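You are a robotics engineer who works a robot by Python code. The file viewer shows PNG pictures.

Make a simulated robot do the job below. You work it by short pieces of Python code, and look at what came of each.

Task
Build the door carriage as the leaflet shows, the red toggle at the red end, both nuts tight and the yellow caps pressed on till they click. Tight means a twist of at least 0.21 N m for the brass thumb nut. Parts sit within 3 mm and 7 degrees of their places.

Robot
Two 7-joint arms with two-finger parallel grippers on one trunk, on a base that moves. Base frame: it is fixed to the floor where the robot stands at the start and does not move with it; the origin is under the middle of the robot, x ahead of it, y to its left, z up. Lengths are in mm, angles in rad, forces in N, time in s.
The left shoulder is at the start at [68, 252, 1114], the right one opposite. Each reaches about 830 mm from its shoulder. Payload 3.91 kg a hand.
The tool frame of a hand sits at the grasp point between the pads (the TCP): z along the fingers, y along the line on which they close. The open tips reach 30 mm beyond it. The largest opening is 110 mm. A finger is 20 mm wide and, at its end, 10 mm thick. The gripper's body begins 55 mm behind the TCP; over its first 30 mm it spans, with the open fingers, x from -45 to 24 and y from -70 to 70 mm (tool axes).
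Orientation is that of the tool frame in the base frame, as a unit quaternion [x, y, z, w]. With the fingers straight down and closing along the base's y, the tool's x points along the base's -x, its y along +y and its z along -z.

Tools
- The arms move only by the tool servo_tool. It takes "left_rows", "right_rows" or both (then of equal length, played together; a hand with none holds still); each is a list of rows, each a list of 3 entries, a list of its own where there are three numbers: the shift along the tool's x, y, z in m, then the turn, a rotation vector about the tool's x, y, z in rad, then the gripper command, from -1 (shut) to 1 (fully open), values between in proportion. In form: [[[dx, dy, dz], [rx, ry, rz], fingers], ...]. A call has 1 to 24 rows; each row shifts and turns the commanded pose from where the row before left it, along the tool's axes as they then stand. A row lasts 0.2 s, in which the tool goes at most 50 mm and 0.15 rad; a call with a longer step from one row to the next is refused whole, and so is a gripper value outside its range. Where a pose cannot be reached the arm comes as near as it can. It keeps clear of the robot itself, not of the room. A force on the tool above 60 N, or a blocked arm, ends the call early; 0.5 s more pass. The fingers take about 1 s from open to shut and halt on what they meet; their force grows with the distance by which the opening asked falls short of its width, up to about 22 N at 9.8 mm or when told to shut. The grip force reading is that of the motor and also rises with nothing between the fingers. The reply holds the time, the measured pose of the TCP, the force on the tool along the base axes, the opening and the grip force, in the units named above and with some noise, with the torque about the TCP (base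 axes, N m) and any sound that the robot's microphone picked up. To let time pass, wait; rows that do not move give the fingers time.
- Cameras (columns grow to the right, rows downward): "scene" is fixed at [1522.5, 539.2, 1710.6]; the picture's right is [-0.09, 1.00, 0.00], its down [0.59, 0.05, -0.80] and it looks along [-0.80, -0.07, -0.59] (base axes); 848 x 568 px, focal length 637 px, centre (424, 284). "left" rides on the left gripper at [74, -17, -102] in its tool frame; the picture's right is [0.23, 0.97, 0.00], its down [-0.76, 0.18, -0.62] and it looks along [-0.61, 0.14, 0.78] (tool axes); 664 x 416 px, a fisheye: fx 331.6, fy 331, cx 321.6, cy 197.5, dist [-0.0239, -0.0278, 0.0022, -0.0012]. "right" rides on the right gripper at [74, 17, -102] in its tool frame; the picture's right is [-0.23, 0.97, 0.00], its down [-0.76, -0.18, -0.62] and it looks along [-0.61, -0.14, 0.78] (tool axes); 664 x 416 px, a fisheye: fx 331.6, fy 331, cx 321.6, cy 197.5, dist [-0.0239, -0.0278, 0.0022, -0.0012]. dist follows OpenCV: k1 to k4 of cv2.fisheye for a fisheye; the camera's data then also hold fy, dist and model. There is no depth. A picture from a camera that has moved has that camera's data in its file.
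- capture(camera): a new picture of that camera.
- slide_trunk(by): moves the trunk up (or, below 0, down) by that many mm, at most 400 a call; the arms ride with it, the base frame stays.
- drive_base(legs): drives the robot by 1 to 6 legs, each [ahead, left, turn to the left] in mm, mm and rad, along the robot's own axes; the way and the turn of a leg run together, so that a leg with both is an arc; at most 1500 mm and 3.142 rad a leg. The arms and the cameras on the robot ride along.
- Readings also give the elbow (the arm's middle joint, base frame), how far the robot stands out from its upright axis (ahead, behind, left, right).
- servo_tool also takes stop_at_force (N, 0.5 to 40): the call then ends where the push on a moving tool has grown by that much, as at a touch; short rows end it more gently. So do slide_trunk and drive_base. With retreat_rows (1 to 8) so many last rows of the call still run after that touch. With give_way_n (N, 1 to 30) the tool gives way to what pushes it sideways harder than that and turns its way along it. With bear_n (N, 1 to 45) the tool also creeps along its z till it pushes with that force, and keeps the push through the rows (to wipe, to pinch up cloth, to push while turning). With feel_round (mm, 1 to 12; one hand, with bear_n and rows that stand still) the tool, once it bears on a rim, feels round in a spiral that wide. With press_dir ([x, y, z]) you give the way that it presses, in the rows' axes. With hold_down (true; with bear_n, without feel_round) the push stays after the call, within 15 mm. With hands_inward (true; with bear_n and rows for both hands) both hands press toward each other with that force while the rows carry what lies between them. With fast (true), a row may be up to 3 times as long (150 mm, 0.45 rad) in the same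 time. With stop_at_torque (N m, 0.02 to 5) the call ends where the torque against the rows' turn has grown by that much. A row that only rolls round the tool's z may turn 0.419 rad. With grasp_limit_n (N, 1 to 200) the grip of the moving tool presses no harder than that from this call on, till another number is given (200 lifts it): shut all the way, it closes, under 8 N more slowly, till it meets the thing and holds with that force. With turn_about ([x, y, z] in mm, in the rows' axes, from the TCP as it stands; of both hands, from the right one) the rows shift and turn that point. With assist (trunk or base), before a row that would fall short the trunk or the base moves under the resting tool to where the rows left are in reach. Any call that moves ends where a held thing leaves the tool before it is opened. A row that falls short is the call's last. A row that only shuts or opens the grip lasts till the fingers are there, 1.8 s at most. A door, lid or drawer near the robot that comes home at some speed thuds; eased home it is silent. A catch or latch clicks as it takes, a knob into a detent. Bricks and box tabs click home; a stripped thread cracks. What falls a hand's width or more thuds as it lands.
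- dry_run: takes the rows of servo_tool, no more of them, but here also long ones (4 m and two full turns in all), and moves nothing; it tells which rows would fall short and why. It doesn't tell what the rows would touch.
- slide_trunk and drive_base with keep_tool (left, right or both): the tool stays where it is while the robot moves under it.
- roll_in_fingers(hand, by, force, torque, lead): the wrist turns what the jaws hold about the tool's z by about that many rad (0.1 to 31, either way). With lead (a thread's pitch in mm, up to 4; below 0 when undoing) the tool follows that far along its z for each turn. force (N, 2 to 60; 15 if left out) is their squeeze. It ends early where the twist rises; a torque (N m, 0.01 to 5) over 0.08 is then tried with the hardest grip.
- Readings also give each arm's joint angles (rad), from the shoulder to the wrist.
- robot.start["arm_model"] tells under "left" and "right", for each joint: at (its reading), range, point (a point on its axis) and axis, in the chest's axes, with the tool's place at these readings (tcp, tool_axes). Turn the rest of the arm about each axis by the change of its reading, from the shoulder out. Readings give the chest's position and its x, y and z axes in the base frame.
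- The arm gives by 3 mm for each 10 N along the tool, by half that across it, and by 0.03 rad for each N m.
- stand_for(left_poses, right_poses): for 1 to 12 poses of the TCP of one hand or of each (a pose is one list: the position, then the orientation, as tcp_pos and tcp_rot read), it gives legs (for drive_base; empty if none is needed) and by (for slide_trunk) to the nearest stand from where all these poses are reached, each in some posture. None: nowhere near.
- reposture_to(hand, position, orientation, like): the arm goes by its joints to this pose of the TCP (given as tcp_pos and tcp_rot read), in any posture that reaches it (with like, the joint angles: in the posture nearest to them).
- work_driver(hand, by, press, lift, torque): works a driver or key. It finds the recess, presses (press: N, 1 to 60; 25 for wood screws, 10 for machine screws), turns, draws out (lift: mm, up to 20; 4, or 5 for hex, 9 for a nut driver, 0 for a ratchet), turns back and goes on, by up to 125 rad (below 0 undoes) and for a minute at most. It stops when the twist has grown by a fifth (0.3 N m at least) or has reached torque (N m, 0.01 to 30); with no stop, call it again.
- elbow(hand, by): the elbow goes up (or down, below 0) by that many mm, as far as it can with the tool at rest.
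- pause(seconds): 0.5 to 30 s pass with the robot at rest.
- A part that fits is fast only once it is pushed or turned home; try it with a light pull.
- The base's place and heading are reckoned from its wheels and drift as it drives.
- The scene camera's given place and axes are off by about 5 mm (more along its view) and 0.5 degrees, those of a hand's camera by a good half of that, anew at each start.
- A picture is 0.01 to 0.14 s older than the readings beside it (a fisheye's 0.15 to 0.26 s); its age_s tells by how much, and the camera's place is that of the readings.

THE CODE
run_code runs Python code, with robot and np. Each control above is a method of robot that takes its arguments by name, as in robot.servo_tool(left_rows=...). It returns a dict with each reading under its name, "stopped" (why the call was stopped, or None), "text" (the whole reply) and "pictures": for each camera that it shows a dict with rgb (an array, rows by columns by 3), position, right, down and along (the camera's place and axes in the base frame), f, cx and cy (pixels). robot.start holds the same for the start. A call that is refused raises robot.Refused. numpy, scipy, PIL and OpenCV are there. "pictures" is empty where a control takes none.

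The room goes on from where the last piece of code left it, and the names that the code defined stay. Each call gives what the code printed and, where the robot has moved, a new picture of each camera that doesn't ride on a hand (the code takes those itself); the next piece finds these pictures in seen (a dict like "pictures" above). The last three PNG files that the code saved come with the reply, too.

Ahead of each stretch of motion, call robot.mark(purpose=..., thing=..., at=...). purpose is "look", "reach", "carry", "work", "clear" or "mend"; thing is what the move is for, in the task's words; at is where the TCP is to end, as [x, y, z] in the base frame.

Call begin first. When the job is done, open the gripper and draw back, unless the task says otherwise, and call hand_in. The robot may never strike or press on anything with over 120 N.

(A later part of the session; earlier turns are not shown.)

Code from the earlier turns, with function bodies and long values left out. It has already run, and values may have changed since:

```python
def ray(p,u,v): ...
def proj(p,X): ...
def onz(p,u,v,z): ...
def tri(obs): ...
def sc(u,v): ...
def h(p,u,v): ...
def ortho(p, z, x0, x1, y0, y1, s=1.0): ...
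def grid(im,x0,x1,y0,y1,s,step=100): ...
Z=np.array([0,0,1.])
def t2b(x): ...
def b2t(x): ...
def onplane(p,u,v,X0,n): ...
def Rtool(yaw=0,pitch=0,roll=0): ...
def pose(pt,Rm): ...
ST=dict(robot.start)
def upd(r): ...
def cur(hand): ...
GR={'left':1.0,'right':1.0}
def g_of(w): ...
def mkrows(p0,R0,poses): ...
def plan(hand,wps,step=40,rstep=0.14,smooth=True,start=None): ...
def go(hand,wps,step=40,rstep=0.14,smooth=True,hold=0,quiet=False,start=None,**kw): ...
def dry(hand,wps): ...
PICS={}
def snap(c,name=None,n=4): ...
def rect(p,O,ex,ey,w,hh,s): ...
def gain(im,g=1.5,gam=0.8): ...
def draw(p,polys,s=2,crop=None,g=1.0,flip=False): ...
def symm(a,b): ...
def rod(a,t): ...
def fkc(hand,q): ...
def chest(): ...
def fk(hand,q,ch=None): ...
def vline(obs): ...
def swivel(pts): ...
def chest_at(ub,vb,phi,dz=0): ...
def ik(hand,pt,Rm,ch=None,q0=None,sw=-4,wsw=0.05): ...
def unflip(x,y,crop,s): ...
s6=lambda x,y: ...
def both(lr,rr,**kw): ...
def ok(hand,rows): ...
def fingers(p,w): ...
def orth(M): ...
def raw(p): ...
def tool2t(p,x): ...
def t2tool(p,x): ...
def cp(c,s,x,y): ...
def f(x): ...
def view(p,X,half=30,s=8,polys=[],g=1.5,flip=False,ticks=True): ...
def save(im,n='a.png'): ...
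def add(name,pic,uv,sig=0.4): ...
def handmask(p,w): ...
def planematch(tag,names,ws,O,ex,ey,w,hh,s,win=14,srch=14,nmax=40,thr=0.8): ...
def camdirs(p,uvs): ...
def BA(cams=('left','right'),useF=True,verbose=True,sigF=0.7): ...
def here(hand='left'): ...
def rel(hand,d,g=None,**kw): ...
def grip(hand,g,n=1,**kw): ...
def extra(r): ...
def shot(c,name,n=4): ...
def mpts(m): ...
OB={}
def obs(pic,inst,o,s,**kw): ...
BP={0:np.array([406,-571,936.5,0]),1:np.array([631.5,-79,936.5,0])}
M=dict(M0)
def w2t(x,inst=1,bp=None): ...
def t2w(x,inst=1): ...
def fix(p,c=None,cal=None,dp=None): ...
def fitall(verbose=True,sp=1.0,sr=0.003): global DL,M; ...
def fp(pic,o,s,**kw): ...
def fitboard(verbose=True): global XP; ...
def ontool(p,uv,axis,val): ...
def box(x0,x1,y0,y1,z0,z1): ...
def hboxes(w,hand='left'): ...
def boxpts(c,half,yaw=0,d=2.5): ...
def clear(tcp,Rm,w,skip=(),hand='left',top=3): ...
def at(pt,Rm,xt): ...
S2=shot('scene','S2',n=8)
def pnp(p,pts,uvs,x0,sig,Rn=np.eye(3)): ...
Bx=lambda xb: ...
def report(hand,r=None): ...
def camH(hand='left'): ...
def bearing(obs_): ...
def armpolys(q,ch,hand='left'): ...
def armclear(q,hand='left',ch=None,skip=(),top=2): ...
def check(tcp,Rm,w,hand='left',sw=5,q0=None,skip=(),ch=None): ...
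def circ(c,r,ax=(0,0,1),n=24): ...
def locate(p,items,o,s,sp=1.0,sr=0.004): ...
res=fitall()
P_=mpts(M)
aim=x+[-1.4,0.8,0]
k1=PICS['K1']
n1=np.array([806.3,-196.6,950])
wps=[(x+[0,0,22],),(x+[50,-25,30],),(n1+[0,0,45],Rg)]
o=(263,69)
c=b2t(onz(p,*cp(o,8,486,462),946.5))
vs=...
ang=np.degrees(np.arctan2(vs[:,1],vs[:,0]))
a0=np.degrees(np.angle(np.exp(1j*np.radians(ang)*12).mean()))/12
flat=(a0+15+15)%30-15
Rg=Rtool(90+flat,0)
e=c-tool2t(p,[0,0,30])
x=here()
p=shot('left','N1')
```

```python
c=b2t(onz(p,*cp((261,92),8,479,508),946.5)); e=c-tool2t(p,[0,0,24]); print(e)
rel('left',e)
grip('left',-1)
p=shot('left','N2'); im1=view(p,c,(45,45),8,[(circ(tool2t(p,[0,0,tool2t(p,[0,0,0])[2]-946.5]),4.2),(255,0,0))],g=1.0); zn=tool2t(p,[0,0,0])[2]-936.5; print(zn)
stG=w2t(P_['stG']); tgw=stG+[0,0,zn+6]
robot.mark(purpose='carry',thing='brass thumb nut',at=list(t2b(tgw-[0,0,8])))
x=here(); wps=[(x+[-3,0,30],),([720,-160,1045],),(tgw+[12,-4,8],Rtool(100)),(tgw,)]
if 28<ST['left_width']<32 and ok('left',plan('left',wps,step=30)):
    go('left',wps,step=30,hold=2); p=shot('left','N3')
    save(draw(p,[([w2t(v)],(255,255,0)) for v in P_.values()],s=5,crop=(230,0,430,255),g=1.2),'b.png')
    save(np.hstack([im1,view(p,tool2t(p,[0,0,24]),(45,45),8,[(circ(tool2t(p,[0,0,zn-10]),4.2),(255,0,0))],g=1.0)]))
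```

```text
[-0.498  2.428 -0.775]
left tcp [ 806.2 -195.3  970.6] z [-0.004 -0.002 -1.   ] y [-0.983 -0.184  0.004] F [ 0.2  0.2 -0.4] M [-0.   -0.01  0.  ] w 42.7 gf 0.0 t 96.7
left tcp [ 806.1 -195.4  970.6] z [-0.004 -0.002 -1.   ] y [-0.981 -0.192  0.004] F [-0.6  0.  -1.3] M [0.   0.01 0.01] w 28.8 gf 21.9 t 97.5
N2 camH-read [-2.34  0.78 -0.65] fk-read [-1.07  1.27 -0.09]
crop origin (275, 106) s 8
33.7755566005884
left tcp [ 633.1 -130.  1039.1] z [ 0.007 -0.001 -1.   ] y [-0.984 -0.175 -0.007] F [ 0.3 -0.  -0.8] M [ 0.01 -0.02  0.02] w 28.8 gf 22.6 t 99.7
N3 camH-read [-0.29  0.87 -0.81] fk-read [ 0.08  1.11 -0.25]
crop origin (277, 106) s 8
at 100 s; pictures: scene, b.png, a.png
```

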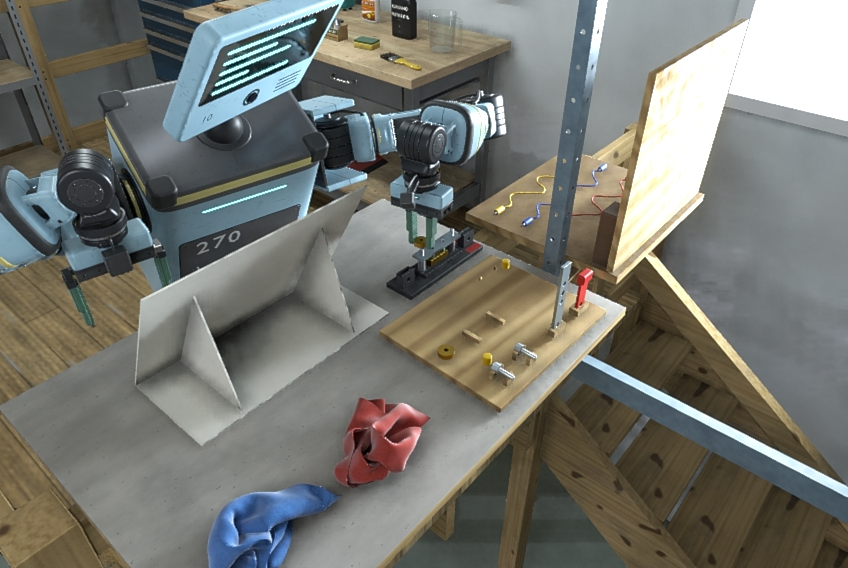

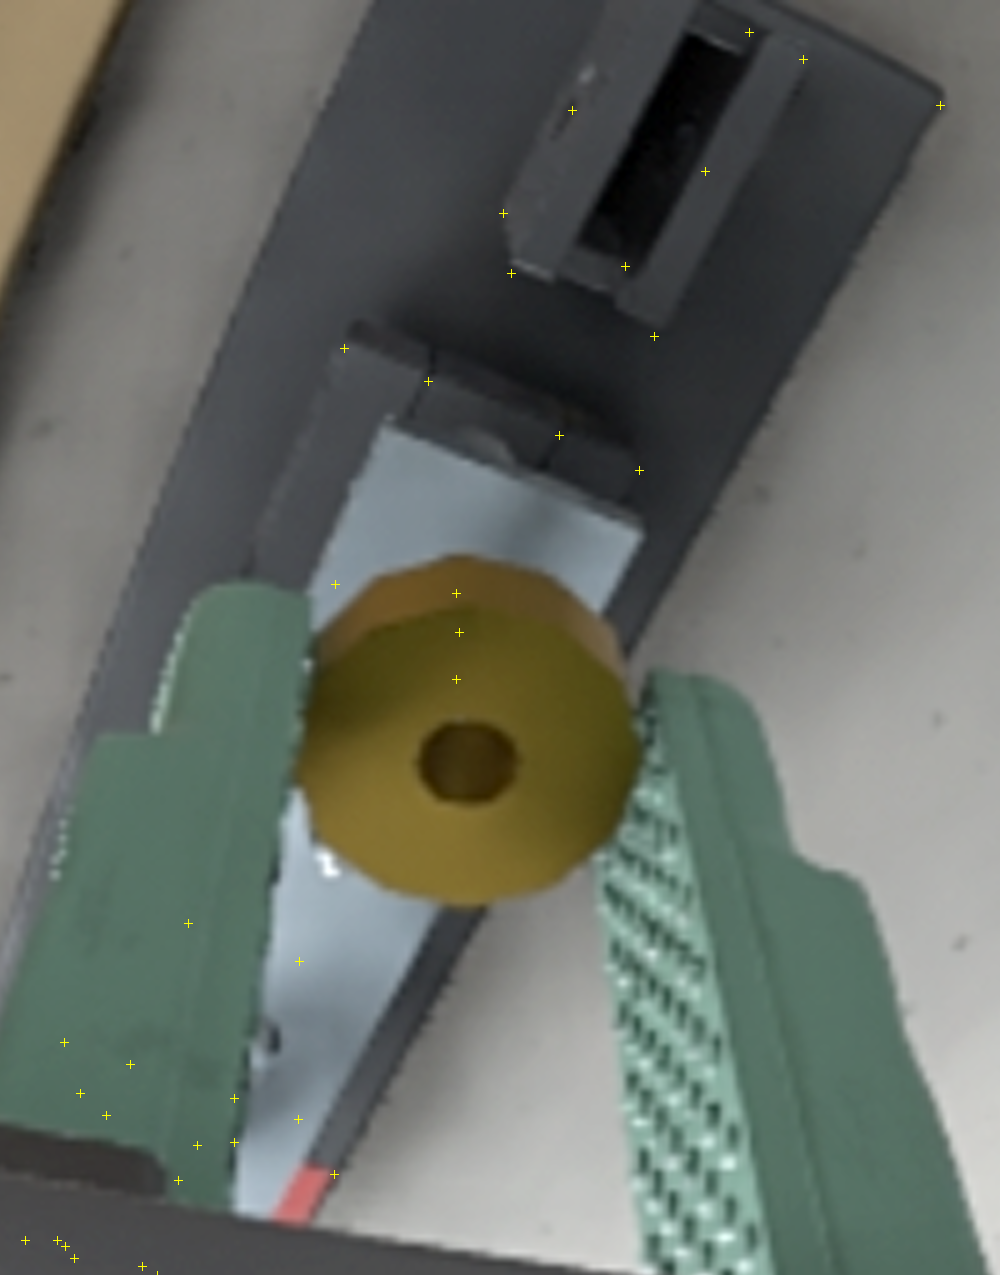

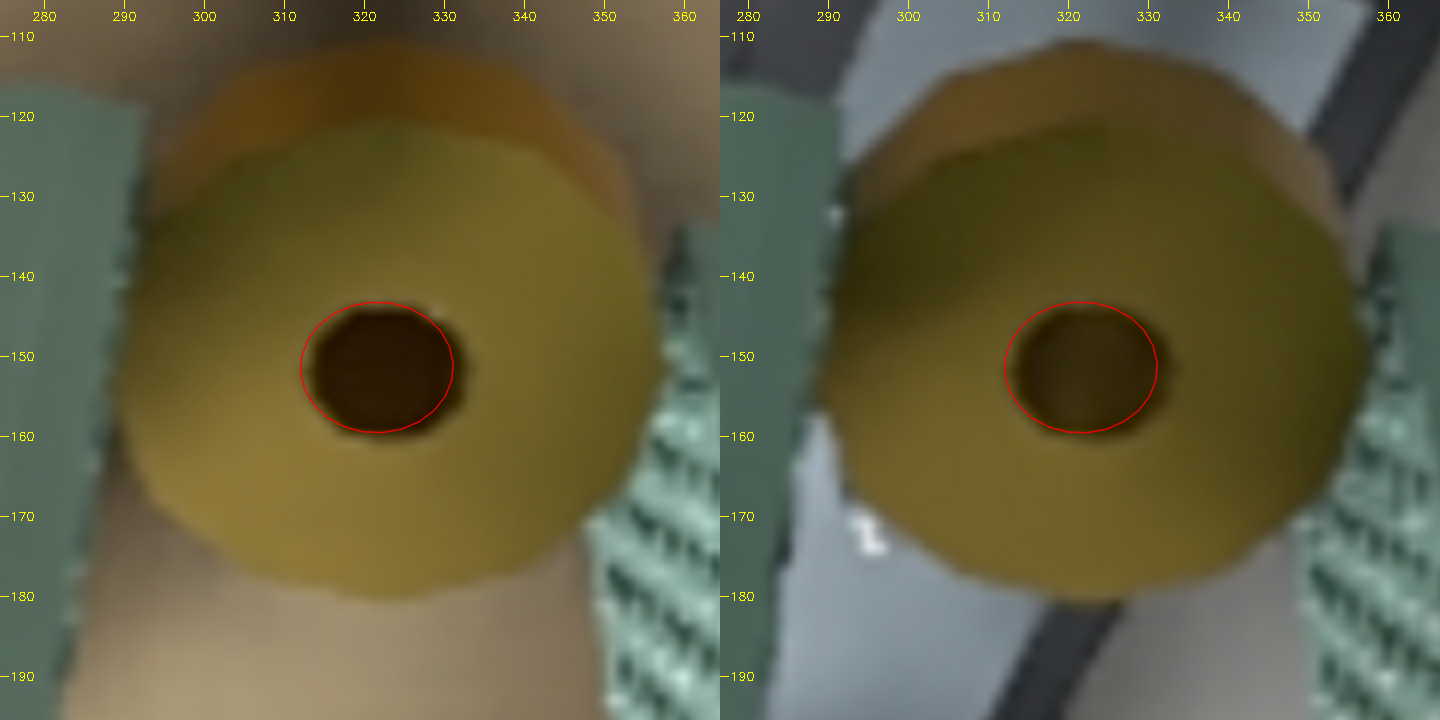

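```python
p=PICS['N3']
locate(p,[(P_[k],uv) for k,uv in dict(ctirG=(510,266),ctifG=(660,328),cbirG=(503,206),plfG=(944,95),railrG=(345,340),grrG=(430,372),railfG=(640,463),fMO=(335,1168)).items()],(230,0),5)
nb=ontool(p,(323.1,152.2),2,23.4)+[0,0,10]; w=t2w(tool2t(p,nb)); print(nb,w,P_['stG'])
e=P_['stG']-w; x=here(); aim=x+[e[0],e[1],0]
r=go('left',[(aim+[0,0,-3],),(aim+[0,0,-24],)],step=2.5,smooth=False,stop_at_force=3)
print('sunk below stud top',e[2]-(here()[2]-x[2]))
p=shot('left','N4'); save(draw(p,[([w2t(v)],(255,255,0)) for v in P_.values()],s=5,crop=(230,0,430,255),g=1.2))
```

```text
dp [-0.2  0.8 -0.3  3.4  1.  -0.8] res [ 0.6 -0.2 -0.7 -0.   0.3 -0.2 -0.3  0.4 -0.1 -0.  -0.1  0.3  0.2 -0.1  0.   0.1]
[ 0.037  0.658 33.4  ] [ -1.233 -47.145  66.785] [  0.    -47.863  61.574]
  >> stopped in row 5 (left hand): the force on the tool changed by as much as was asked; the commanded pose now lies on the row's line, as far along as the tool got
left tcp [ 634.1 -131.3 1032.2] z [ 0.007 -0.001 -1.   ] y [-0.984 -0.175 -0.007] F [-0.2 -0.   0.1] M [-0.07 -0.01  0.02] w 28.7 gf 21.6 t 101.3
sunk below stud top 1.689420620090992
N4 camH-read [-0.34  2.12 -0.04] fk-read [-0.39  1.66  0.73]
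at 101 s; pictures: scene, a.png
```

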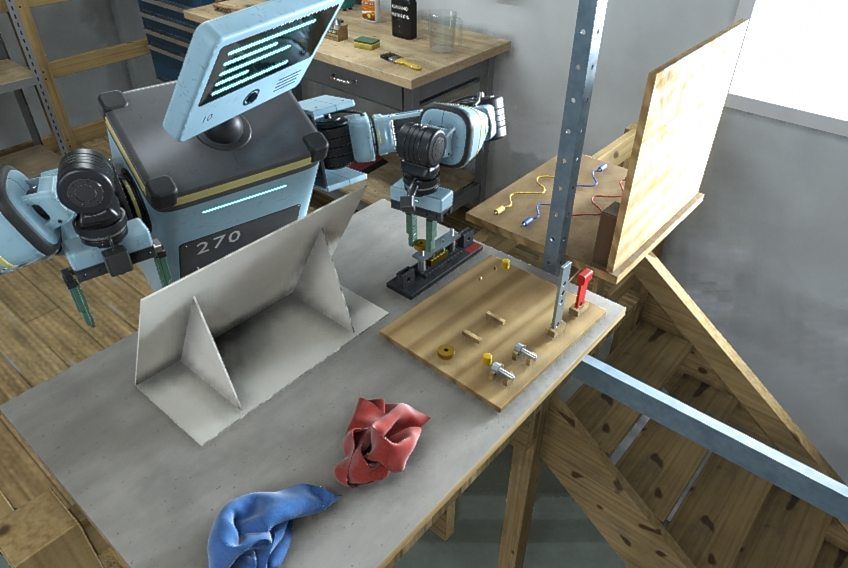

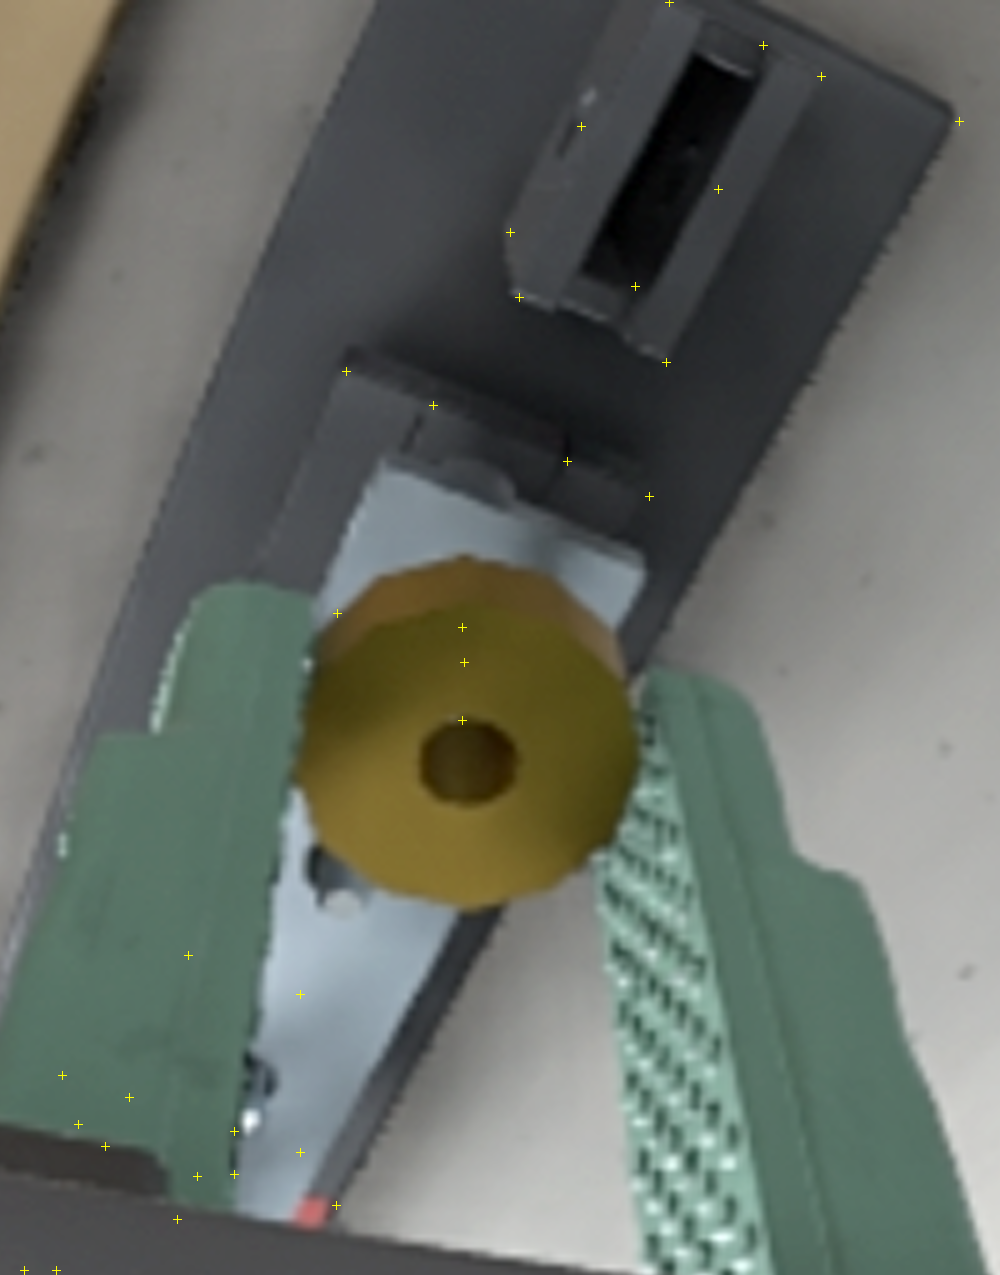

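```python
p=PICS['N4']
locate(p,[(P_[k],uv) for k,uv in dict(ctirG=(512,292),ctifG=(667,359),cbirG=(505,228),plfG=(957,112),railrG=(341,366),grrG=(428,399),railfG=(646,491),fMO=(331,1201)).items()],(230,0),5)
nb=ontool(p,(323.1,152.2),2,23.4)+[0,0,10]; w=t2w(tool2t(p,nb)); print(nb,w,P_['stG'])
for n,a,b_ in [('N3',(384,427),(645,533)),('N4',(384,463),(648,570))]:
    print([t2w(b2t(onz(PICS[n],*cp((230,0),5,*uv),BP[1][2]+M['ch']+4))).round(1) for uv in (a,b_)])
```

```text
dp [-0.6  0.3 -0.4  2.7  2.3  0.5] res [ 0.5  0.  -0.8 -0.4  0.1 -0.4 -0.1  0.6  0.  -0.   0.   0.2 -0.1  0.1  0.3  0.2]
[ 0.037  0.658 33.4  ] [ -0.721 -48.314  60.134] [  0.    -47.863  61.574]
[array([ 14.4, -62.7,  45.7]), array([-14.2, -62.9,  45.7])]
[array([ 14.2, -62.7,  45.7]), array([-13.9, -62.8,  45.7])]
at 101 s; pictures: none, as the robot has not moved
```

```python
robot.mark(purpose='work',thing='brass thumb nut',at=list(t2b(here()-[0,0,14])))
r=rel('left',[0.7,0.45,0],hold=4,bear_n=5); print(camH())
```

```text
left tcp [ 634.2 -131.2 1032.2] z [ 0.005 -0.002 -1.   ] y [-0.984 -0.175 -0.005] F [-2.  -0.8  4. ] M [-0.01  0.05  0.03] w 28.7 gf 22.1 t 102.5
[ 633.888 -129.02  1032.162]
at 103 s; pictures: scene
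```

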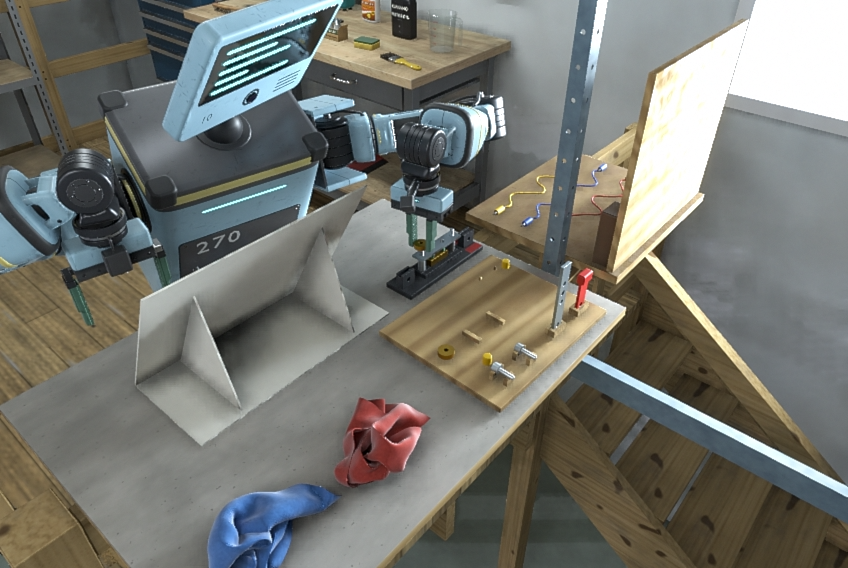

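```python
print(ST['left_joint angles'])
def turn(ang,g=-1,dz=0,step=0.4,**kw):
    n=int(np.ceil(abs(ang)/step)); rows=[[[0,0,dz/1000/n],[0,0,ang/n],g]]*n
    r=upd(robot.servo_tool(left_rows=rows,**kw)); GR['left']=g; extra(r); report('left'); print('   camH',camH().round(2),'q7',ST['left_joint angles'][6]); return r
turn(2.6,bear_n=4)
p=shot('left','N5'); save(draw(p,[([w2t(v)],(255,255,0)) for v in P_.values()],g=1.2))
```

```text
[2.265, 1.101, -1.429, 2.278, -1.293, 1.749, 0.028]
left tcp [ 634.3 -129.3 1031.2] z [ 0.003 -0.    -1.   ] y [0.76  0.65  0.002] F [ 0.6 -2.6  0.1] M [-0.07 -0.04  0.03] w 28.7 gf 22.5 t 104.8
   camH [ 635.48 -129.92 1029.82] q7 -2.55
N5 camH-read [ 1.23 -0.63 -1.38] fk-read [ 1.18 -1.33 -0.69]
at 105 s; pictures: scene, a.png
```

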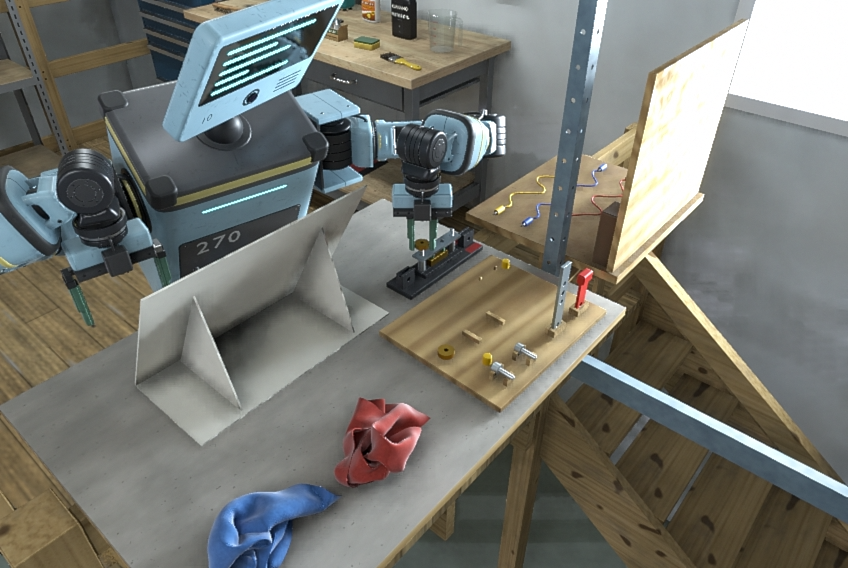

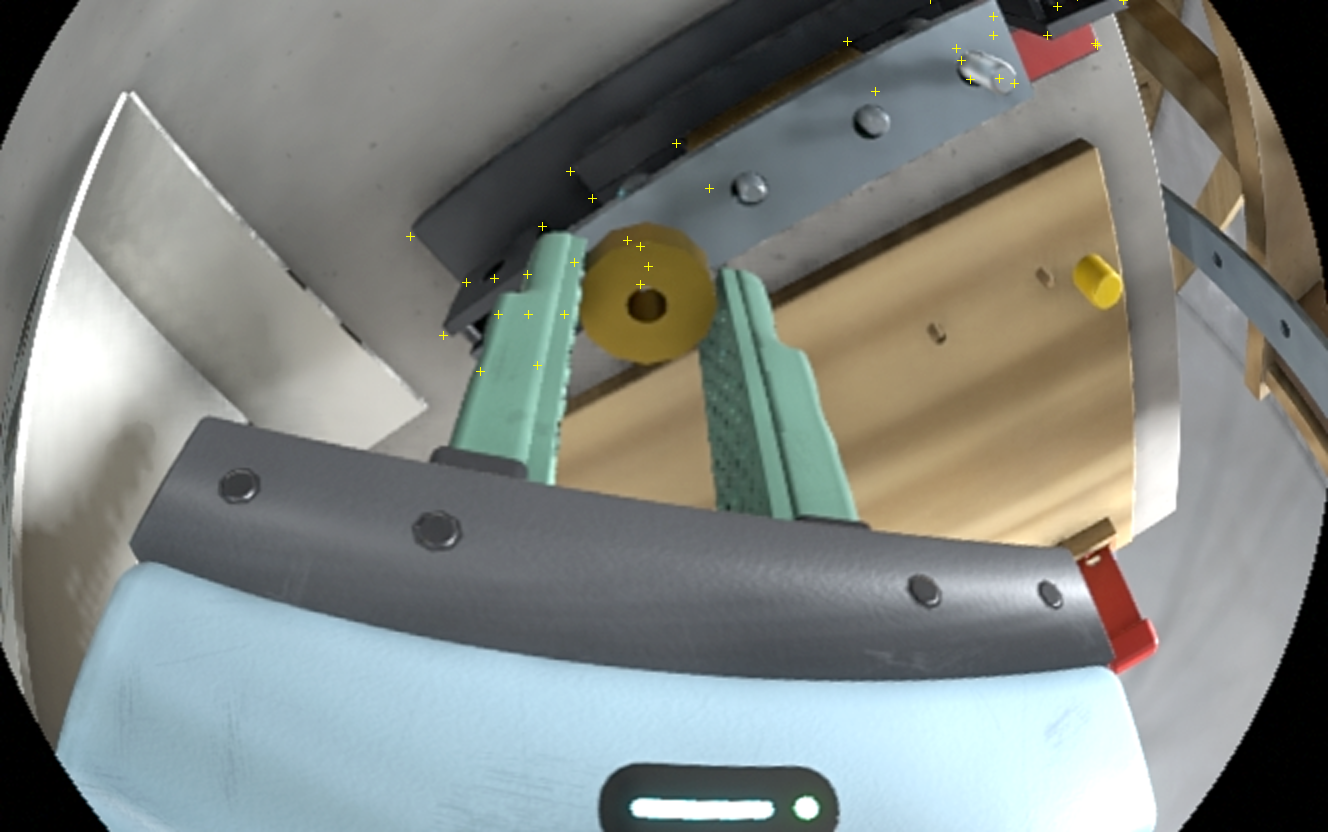

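```python
r=rel('left',[0.2,-0.4,1.2],hold=2); print(camH())
p=shot('left','N6'); save(draw(p,[([w2t(v)],(255,255,0)) for v in P_.values()],g=1.2))
```

```text
left tcp [ 635.1 -130.5 1031. ] z [ 0.001 -0.002 -1.   ] y [ 0.757  0.653 -0.   ] F [-0.6 -0.2 -0.3] M [ 0.01 -0.02  0.  ] w 28.7 gf 21.7 t 105.4
[ 634.207 -130.327 1029.926]
N6 camH-read [-0.91  0.19 -1.07] fk-read [ 0.58  1.06 -0.28]
at 105 s; pictures: scene, a.png
```

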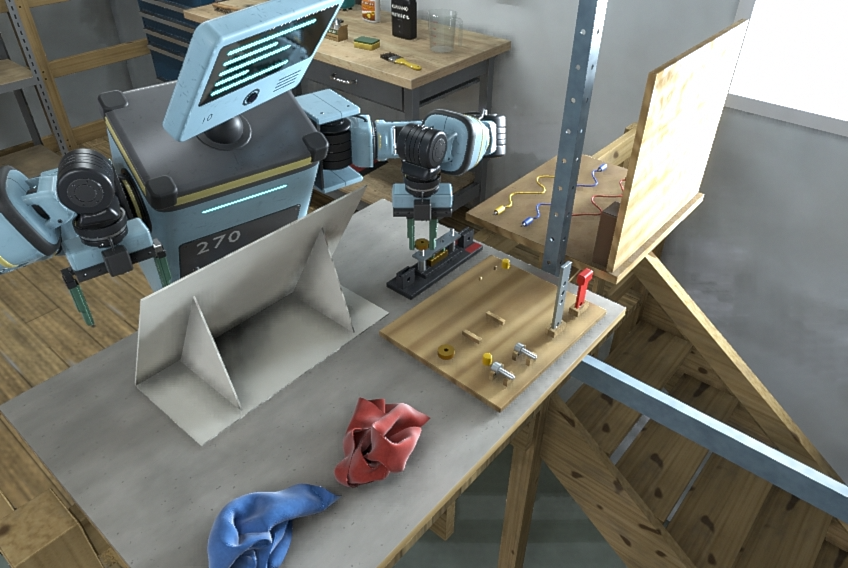

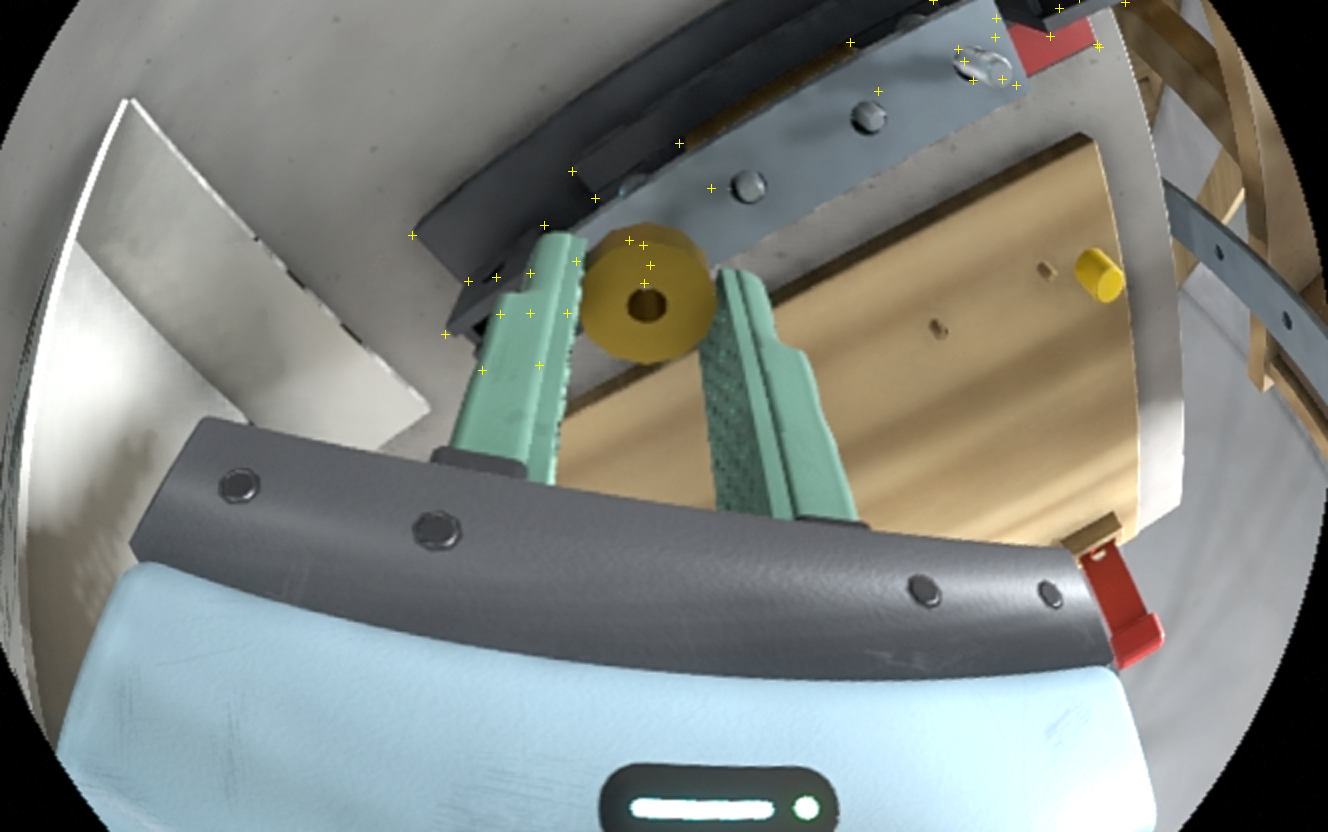

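```python
print([((proj(p,t2b(XP[k]))+.5)*2-.5).round() for k in ['cap1','bc','togh','peg']], 'seen (1107,284) (1097,143) (1099,553)')
S3=shot('scene','S3',n=8)
save(np.vstack([draw(s_,[],s=7,crop=(380,225,520,305),g=1.3) for s_ in (S2,S3)]))
r=rel('left',[0,0,1.5],hold=2); print(camH())
```

```text
[array([1110.,  286.]), array([1095.,  144.]), array([1098.,  551.]), array([1051.,  276.])] seen (1107,284) (1097,143) (1099,553)
left tcp [ 636.  -129.8 1033.6] z [ 0.001 -0.002 -1.   ] y [ 0.756  0.655 -0.   ] F [0.3 0.3 0. ] M [-0.01  0.    0.  ] w 28.7 gf 22.5 t 106.1
[ 634.865 -129.921 1032.303]
at 106 s; pictures: scene, a.png
```

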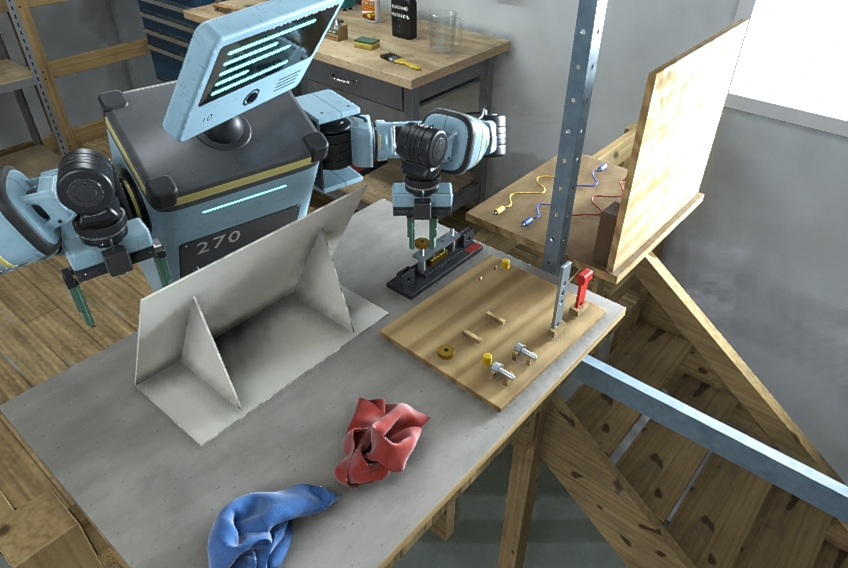

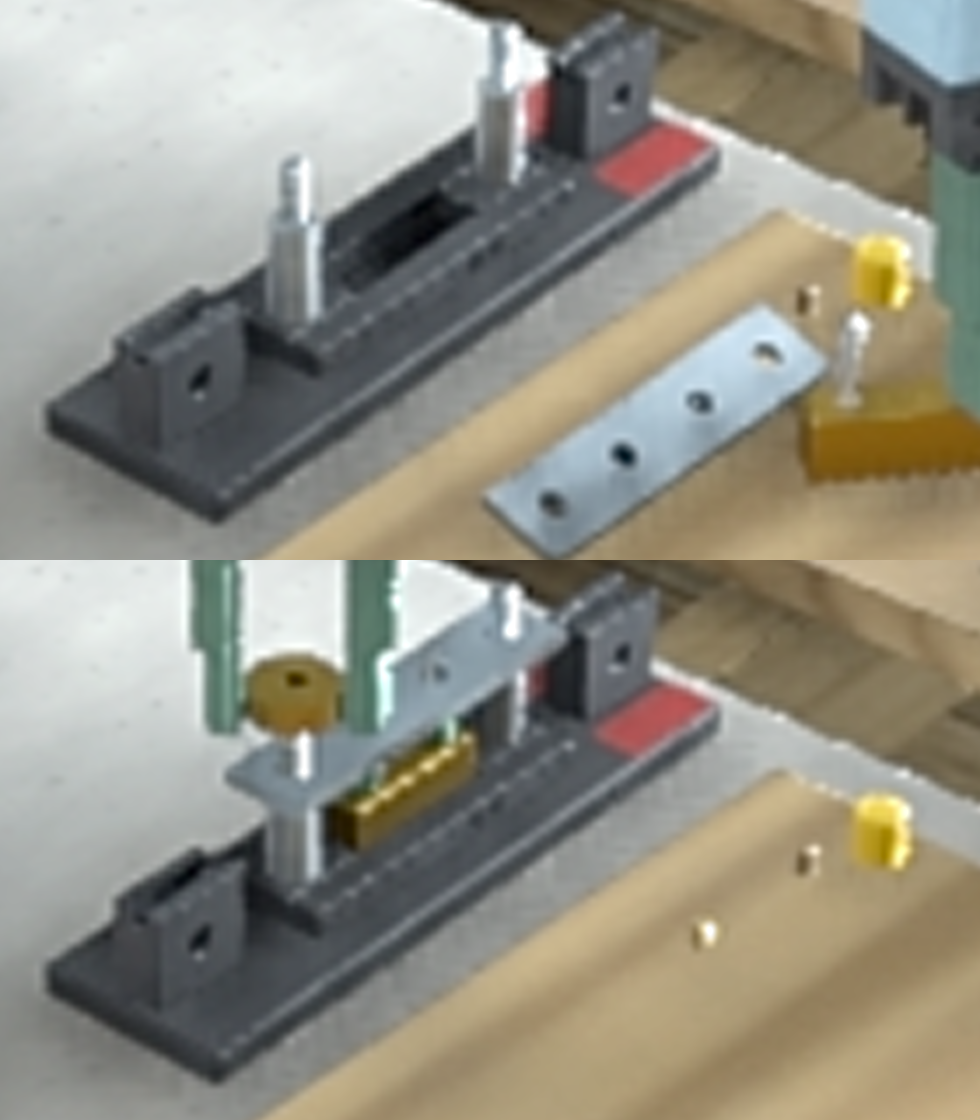

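```python
x=here()
r=go('left',[(x+[-0.2,0,-2],),(x+[-0.2,0,-18],)],step=2,smooth=False,stop_at_force=4); print(camH())
```

```text
>> stopped in row 8 (left hand): the force on the tool changed by as much as was asked; the commanded pose now lies on the row's line, as far along as the tool got
left tcp [ 635.9 -130.9 1023.4] z [ 0.001 -0.002 -1.   ] y [ 0.756  0.655 -0.   ] F [-0.3  0.1  0.9] M [-0.04  0.01  0.04] w 28.2 gf 21.9 t 108.2
[ 634.548 -130.603 1022.459]
at 108 s; pictures: scene
```

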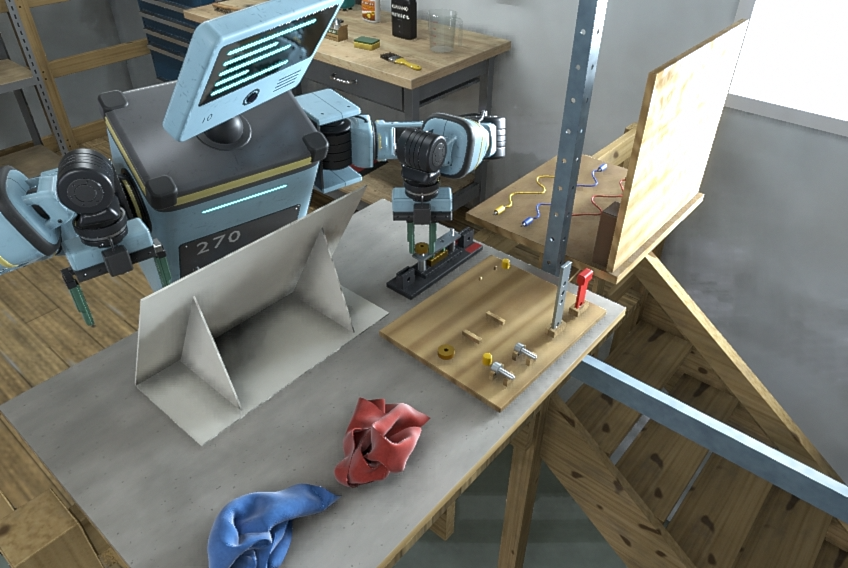

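```python
p7=shot('left','N7')
r=upd(robot.roll_in_fingers(hand='left',by=6.28,lead=1.5,force=15,torque=0.25)); extra(r); report('left'); print(ST['left_joint angles']); GR['left']=g_of(ST['left_width'])
p=shot('left','N8'); save(draw(p,[([w2t(v)],(255,255,0)) for v in P_.values()],g=1.2))
save(np.hstack([view(q,stG,(50,50),7,[(circ(stG,4),(255,0,0))],g=1.2) for q in (p7,p)]),'b.png')
```

```text
N7 camH-read [-1.36  0.33 -0.94] fk-read [-0.86  1.81 -1.06]
  >> fingers rolled: 6.283 | strokes: 3
left tcp [ 632.7 -129.  1020.9] z [-0.003 -0.005 -1.   ] y [ 0.757  0.653 -0.006] F [ 0.7 -0.1 -0.3] M [-0.   -0.01  0.02] w 44.0 gf 0.1 t 125.2
[1.744, 0.997, -0.857, 2.288, -1.405, 2.011, -2.519]
N8 camH-read [ 1.24  0.08 -0.82] fk-read [1.59 0.71 0.3 ]
crop origin (272, 98) s 7
crop origin (271, 106) s 7
at 125 s; pictures: scene, a.png, b.png
```

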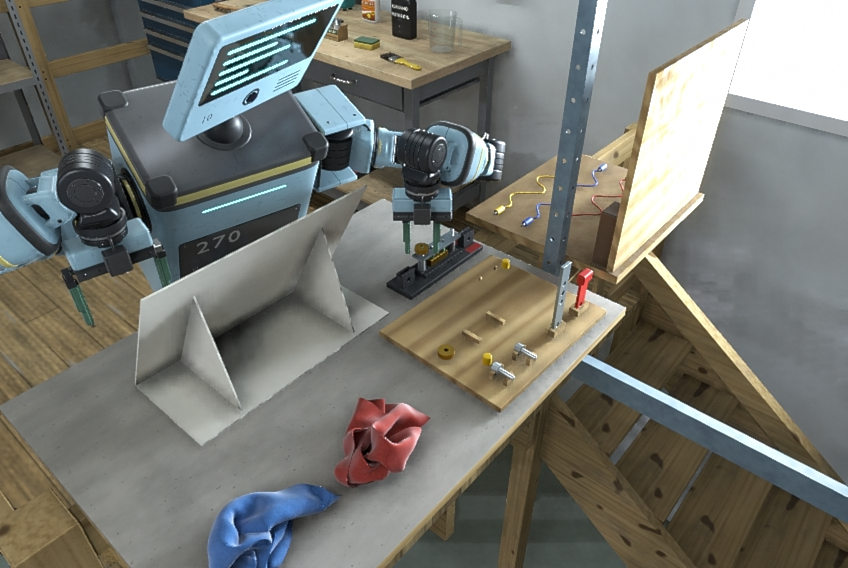

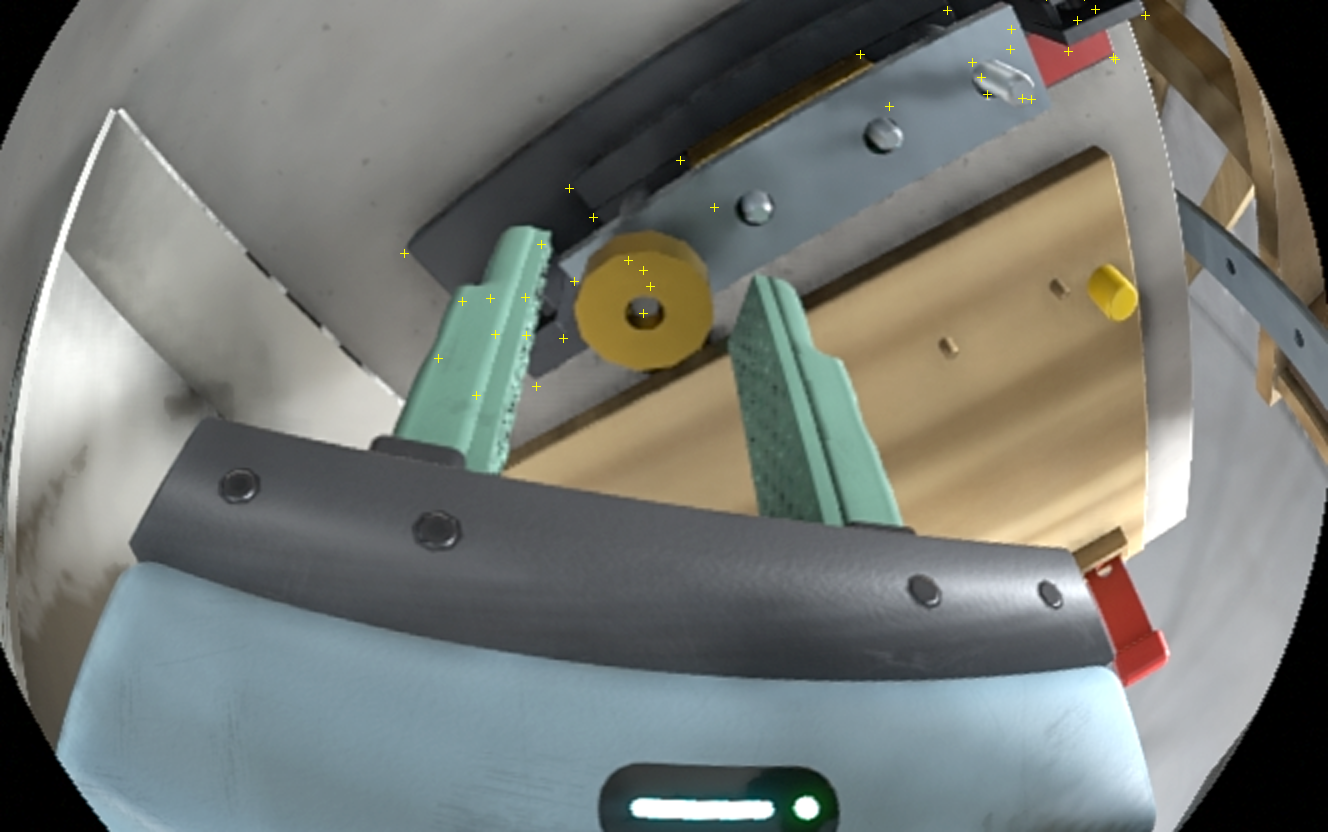

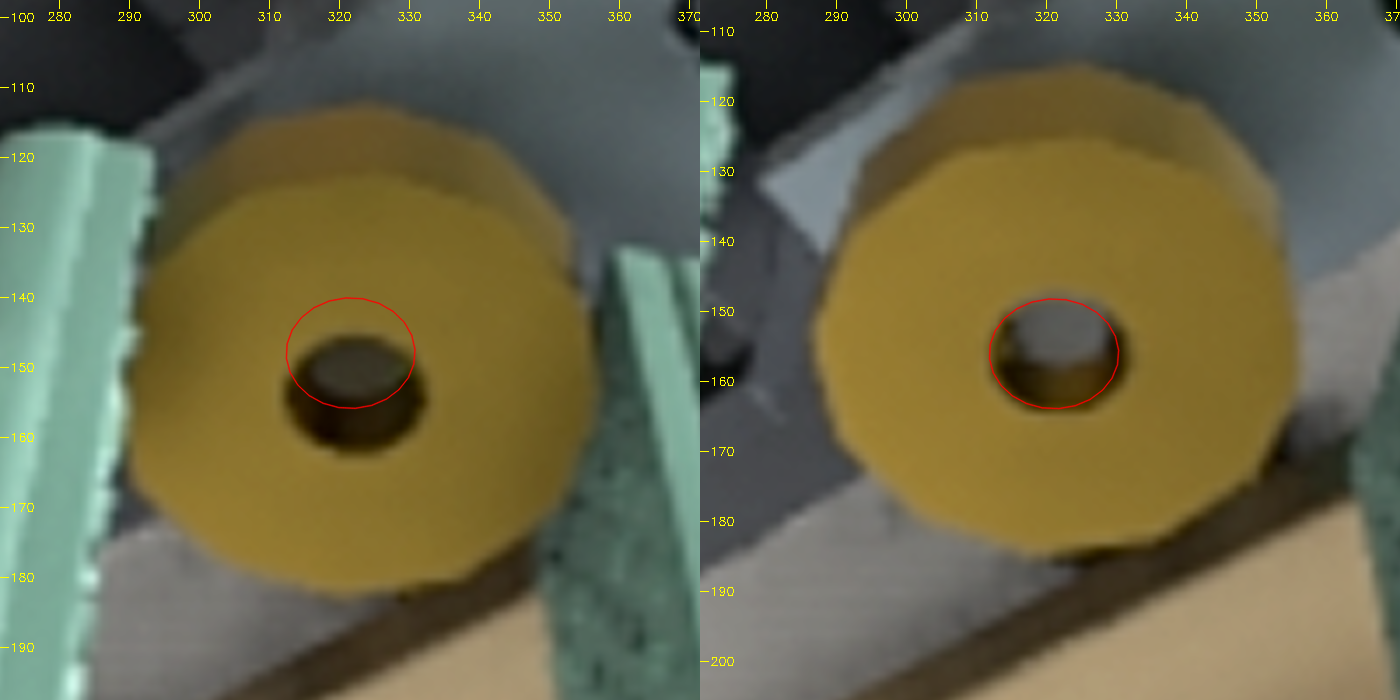

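```python
print(b2t(ST['left_elbow']),swivel(fk('left',ST['left_joint angles'])[2]))
nt=b2t(onz(p,321.8,156,BP[1][2]+65)); xt=t2tool(p,nt); print(xt,t2w(nt))
for a in (5.3,4.8,4.2):
    n=int(np.ceil(a/0.41)); print(a,robot.dry_run(left_rows=[[[0,0,0],[0,0,-a/n],g_of(38)]]*n)['text'])
```

```text
[ 577.315  142.098 1075.   ] (np.float64(-21.57336494369707), np.float64(1.0))
[ 1.637 -0.341 17.266] [ -1.593 -46.359  65.   ]
5.3 every row is in reach
4.8 every row is in reach
4.2 every row is in reach
at 125 s; pictures: scene
```

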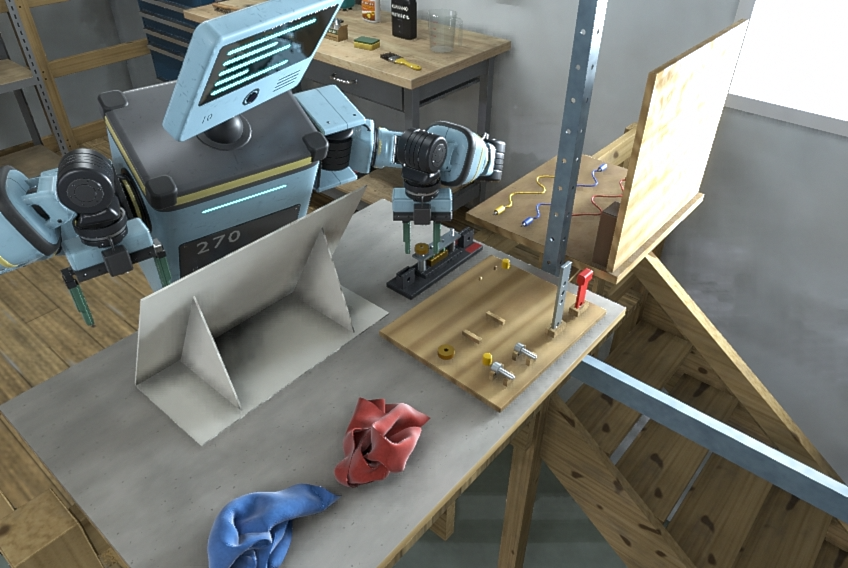

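```python
A=5.236
def back(a=A,d=(0,0,0),w=38):
    n=int(np.ceil(a/0.41)); p0,R0=cur('left')
    rows=mkrows(p0,R0,[(p0+t2b(d)*min(1,(i+1)/2),R0@rod(Z,-a*(i+1)/n),g_of(w)) for i in range(n)])
    if ST['left_width']<33: rows=[[[0,0,0],[0,0,0],g_of(w)]]+rows
    r=upd(robot.servo_tool(left_rows=rows)); GR['left']=g_of(w); extra(r); return r
back(d=b2t(cur('left')[1]@[1.5,-0.6,-1.8])); report('left')
grip('left',-1)
r=turn(A,dz=1.05,step=0.41,stop_at_torque=0.15); print(ST['left_joint angles'],b2t(ST['left_elbow']))
```

```text
left tcp [ 632.7 -128.  1024.3] z [ 0.005 -0.003 -1.   ] y [ 0.946 -0.325  0.005] F [-0.4 -0.  -0.4] M [-0.03  0.03 -0.01] w 38.4 gf 0.1 t 128.2
left tcp [ 633.6 -128.3 1021.5] z [ 0.007 -0.005 -1.   ] y [ 0.946 -0.325  0.008] F [ 2.7 -1.3  0. ] M [-0.03 -0.07  0.05] w 28.9 gf 21.9 t 128.7
left tcp [ 631.7 -127.7 1022.2] z [-0.003 -0.005 -1.   ] y [ 0.755  0.656 -0.006] F [1.1 0.8 1.7] M [-0.01  0.    0.01] w 28.0 gf 21.7 t 131.8
   camH [ 632.34 -129.41 1021.48] q7 -2.545
[1.969, 1.077, -1.121, 2.292, -1.356, 1.869, -2.545] [ 567.075  157.025 1112.2  ]
at 132 s; pictures: scene
```

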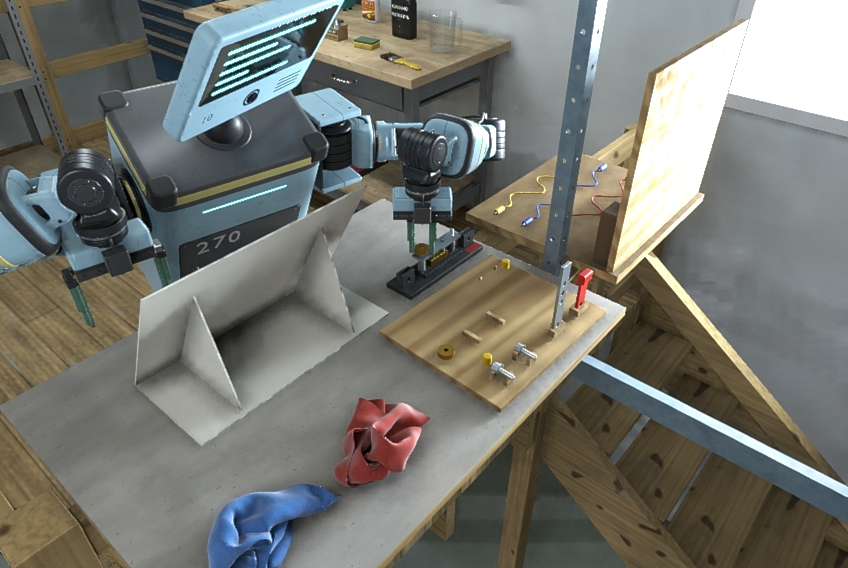

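```python
def stroke(d=(0,0,1.05),tq=0.15,a=A):
    back(a,d=d); r=upd(robot.servo_tool(left_rows=[[[0,0,0],[0,0,0],-1]])); GR['left']=-1; extra(r)
    F0=b2t(ST['left_force']); print('grip w',ST['left_width'],'F',F0.round(1),'z',here()[2])
    if not 26.5<ST['left_width']<32: return None
    return turn(a,dz=1.25*a/6.283,step=0.41,stop_at_torque=tq)
ims=[view(shot('left','N9'),stG,(50,50),7,g=1.2)]
for i in range(3):
    r=stroke(d=(0.4 if i==0 else 0,0,1.05))
    if r is None or r['stopped']: break
p=shot('left','N10'); ims.append(view(p,stG,(50,50),7,g=1.2)); save(np.hstack(ims)); print(ST['left_joint angles'])
save(draw(p,[([w2t(v)],(255,255,0)) for v in P_.values()],g=1.2),'b.png')
```

```text
N9 camH-read [ 0.69 -1.71 -0.72] fk-read [ 1.44  0.71 -0.61]
crop origin (272, 107) s 7
grip w 29.0 F [ 1.9 -0.5 -0.5] z 1023.6
left tcp [ 633.1 -129.7 1021.8] z [-0.003 -0.002 -1.   ] y [ 0.756  0.655 -0.004] F [ 0.6 -0.5  0.2] M [ 0.02 -0.04  0.04] w 29.1 gf 21.9 t 138.9
   camH [ 633.8  -130.06 1021.17] q7 -2.546
grip w 28.6 F [ 1.   0.2 -0.2] z 1022.8
left tcp [ 633.4 -128.9 1021.3] z [-0.005 -0.007 -1.   ] y [ 0.756  0.655 -0.008] F [ 0.6  0.4 -0.3] M [-0.02  0.04  0.01] w 28.6 gf 22.2 t 146.1
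   camH [ 633.34 -129.93 1019.51] q7 -2.548
grip w 28.2 F [ 2.  -1.3 -0.5] z 1022.5
  >> stopped in row 11 (left hand): the torque grew by the amount asked; the commanded pose is now the measured one
left tcp [ 633.  -129.3 1021.5] z [-0.002 -0.004 -1.   ] y [-0.725  0.689 -0.001] F [ 0.4  0.3 -0.5] M [-0.03 -0.1  -0.22] w 28.4 gf 22.0 t 152.6
   camH [ 633.7  -129.56 1020.26] q7 -0.887
N10 camH-read [ 0.67 -0.26 -1.24] fk-read [-0.96  0.29 -0.34]
crop origin (271, 105) s 7
[2.059, 1.089, -1.227, 2.29, -1.344, 1.822, -0.887]
at 153 s; pictures: scene, a.png, b.png
```

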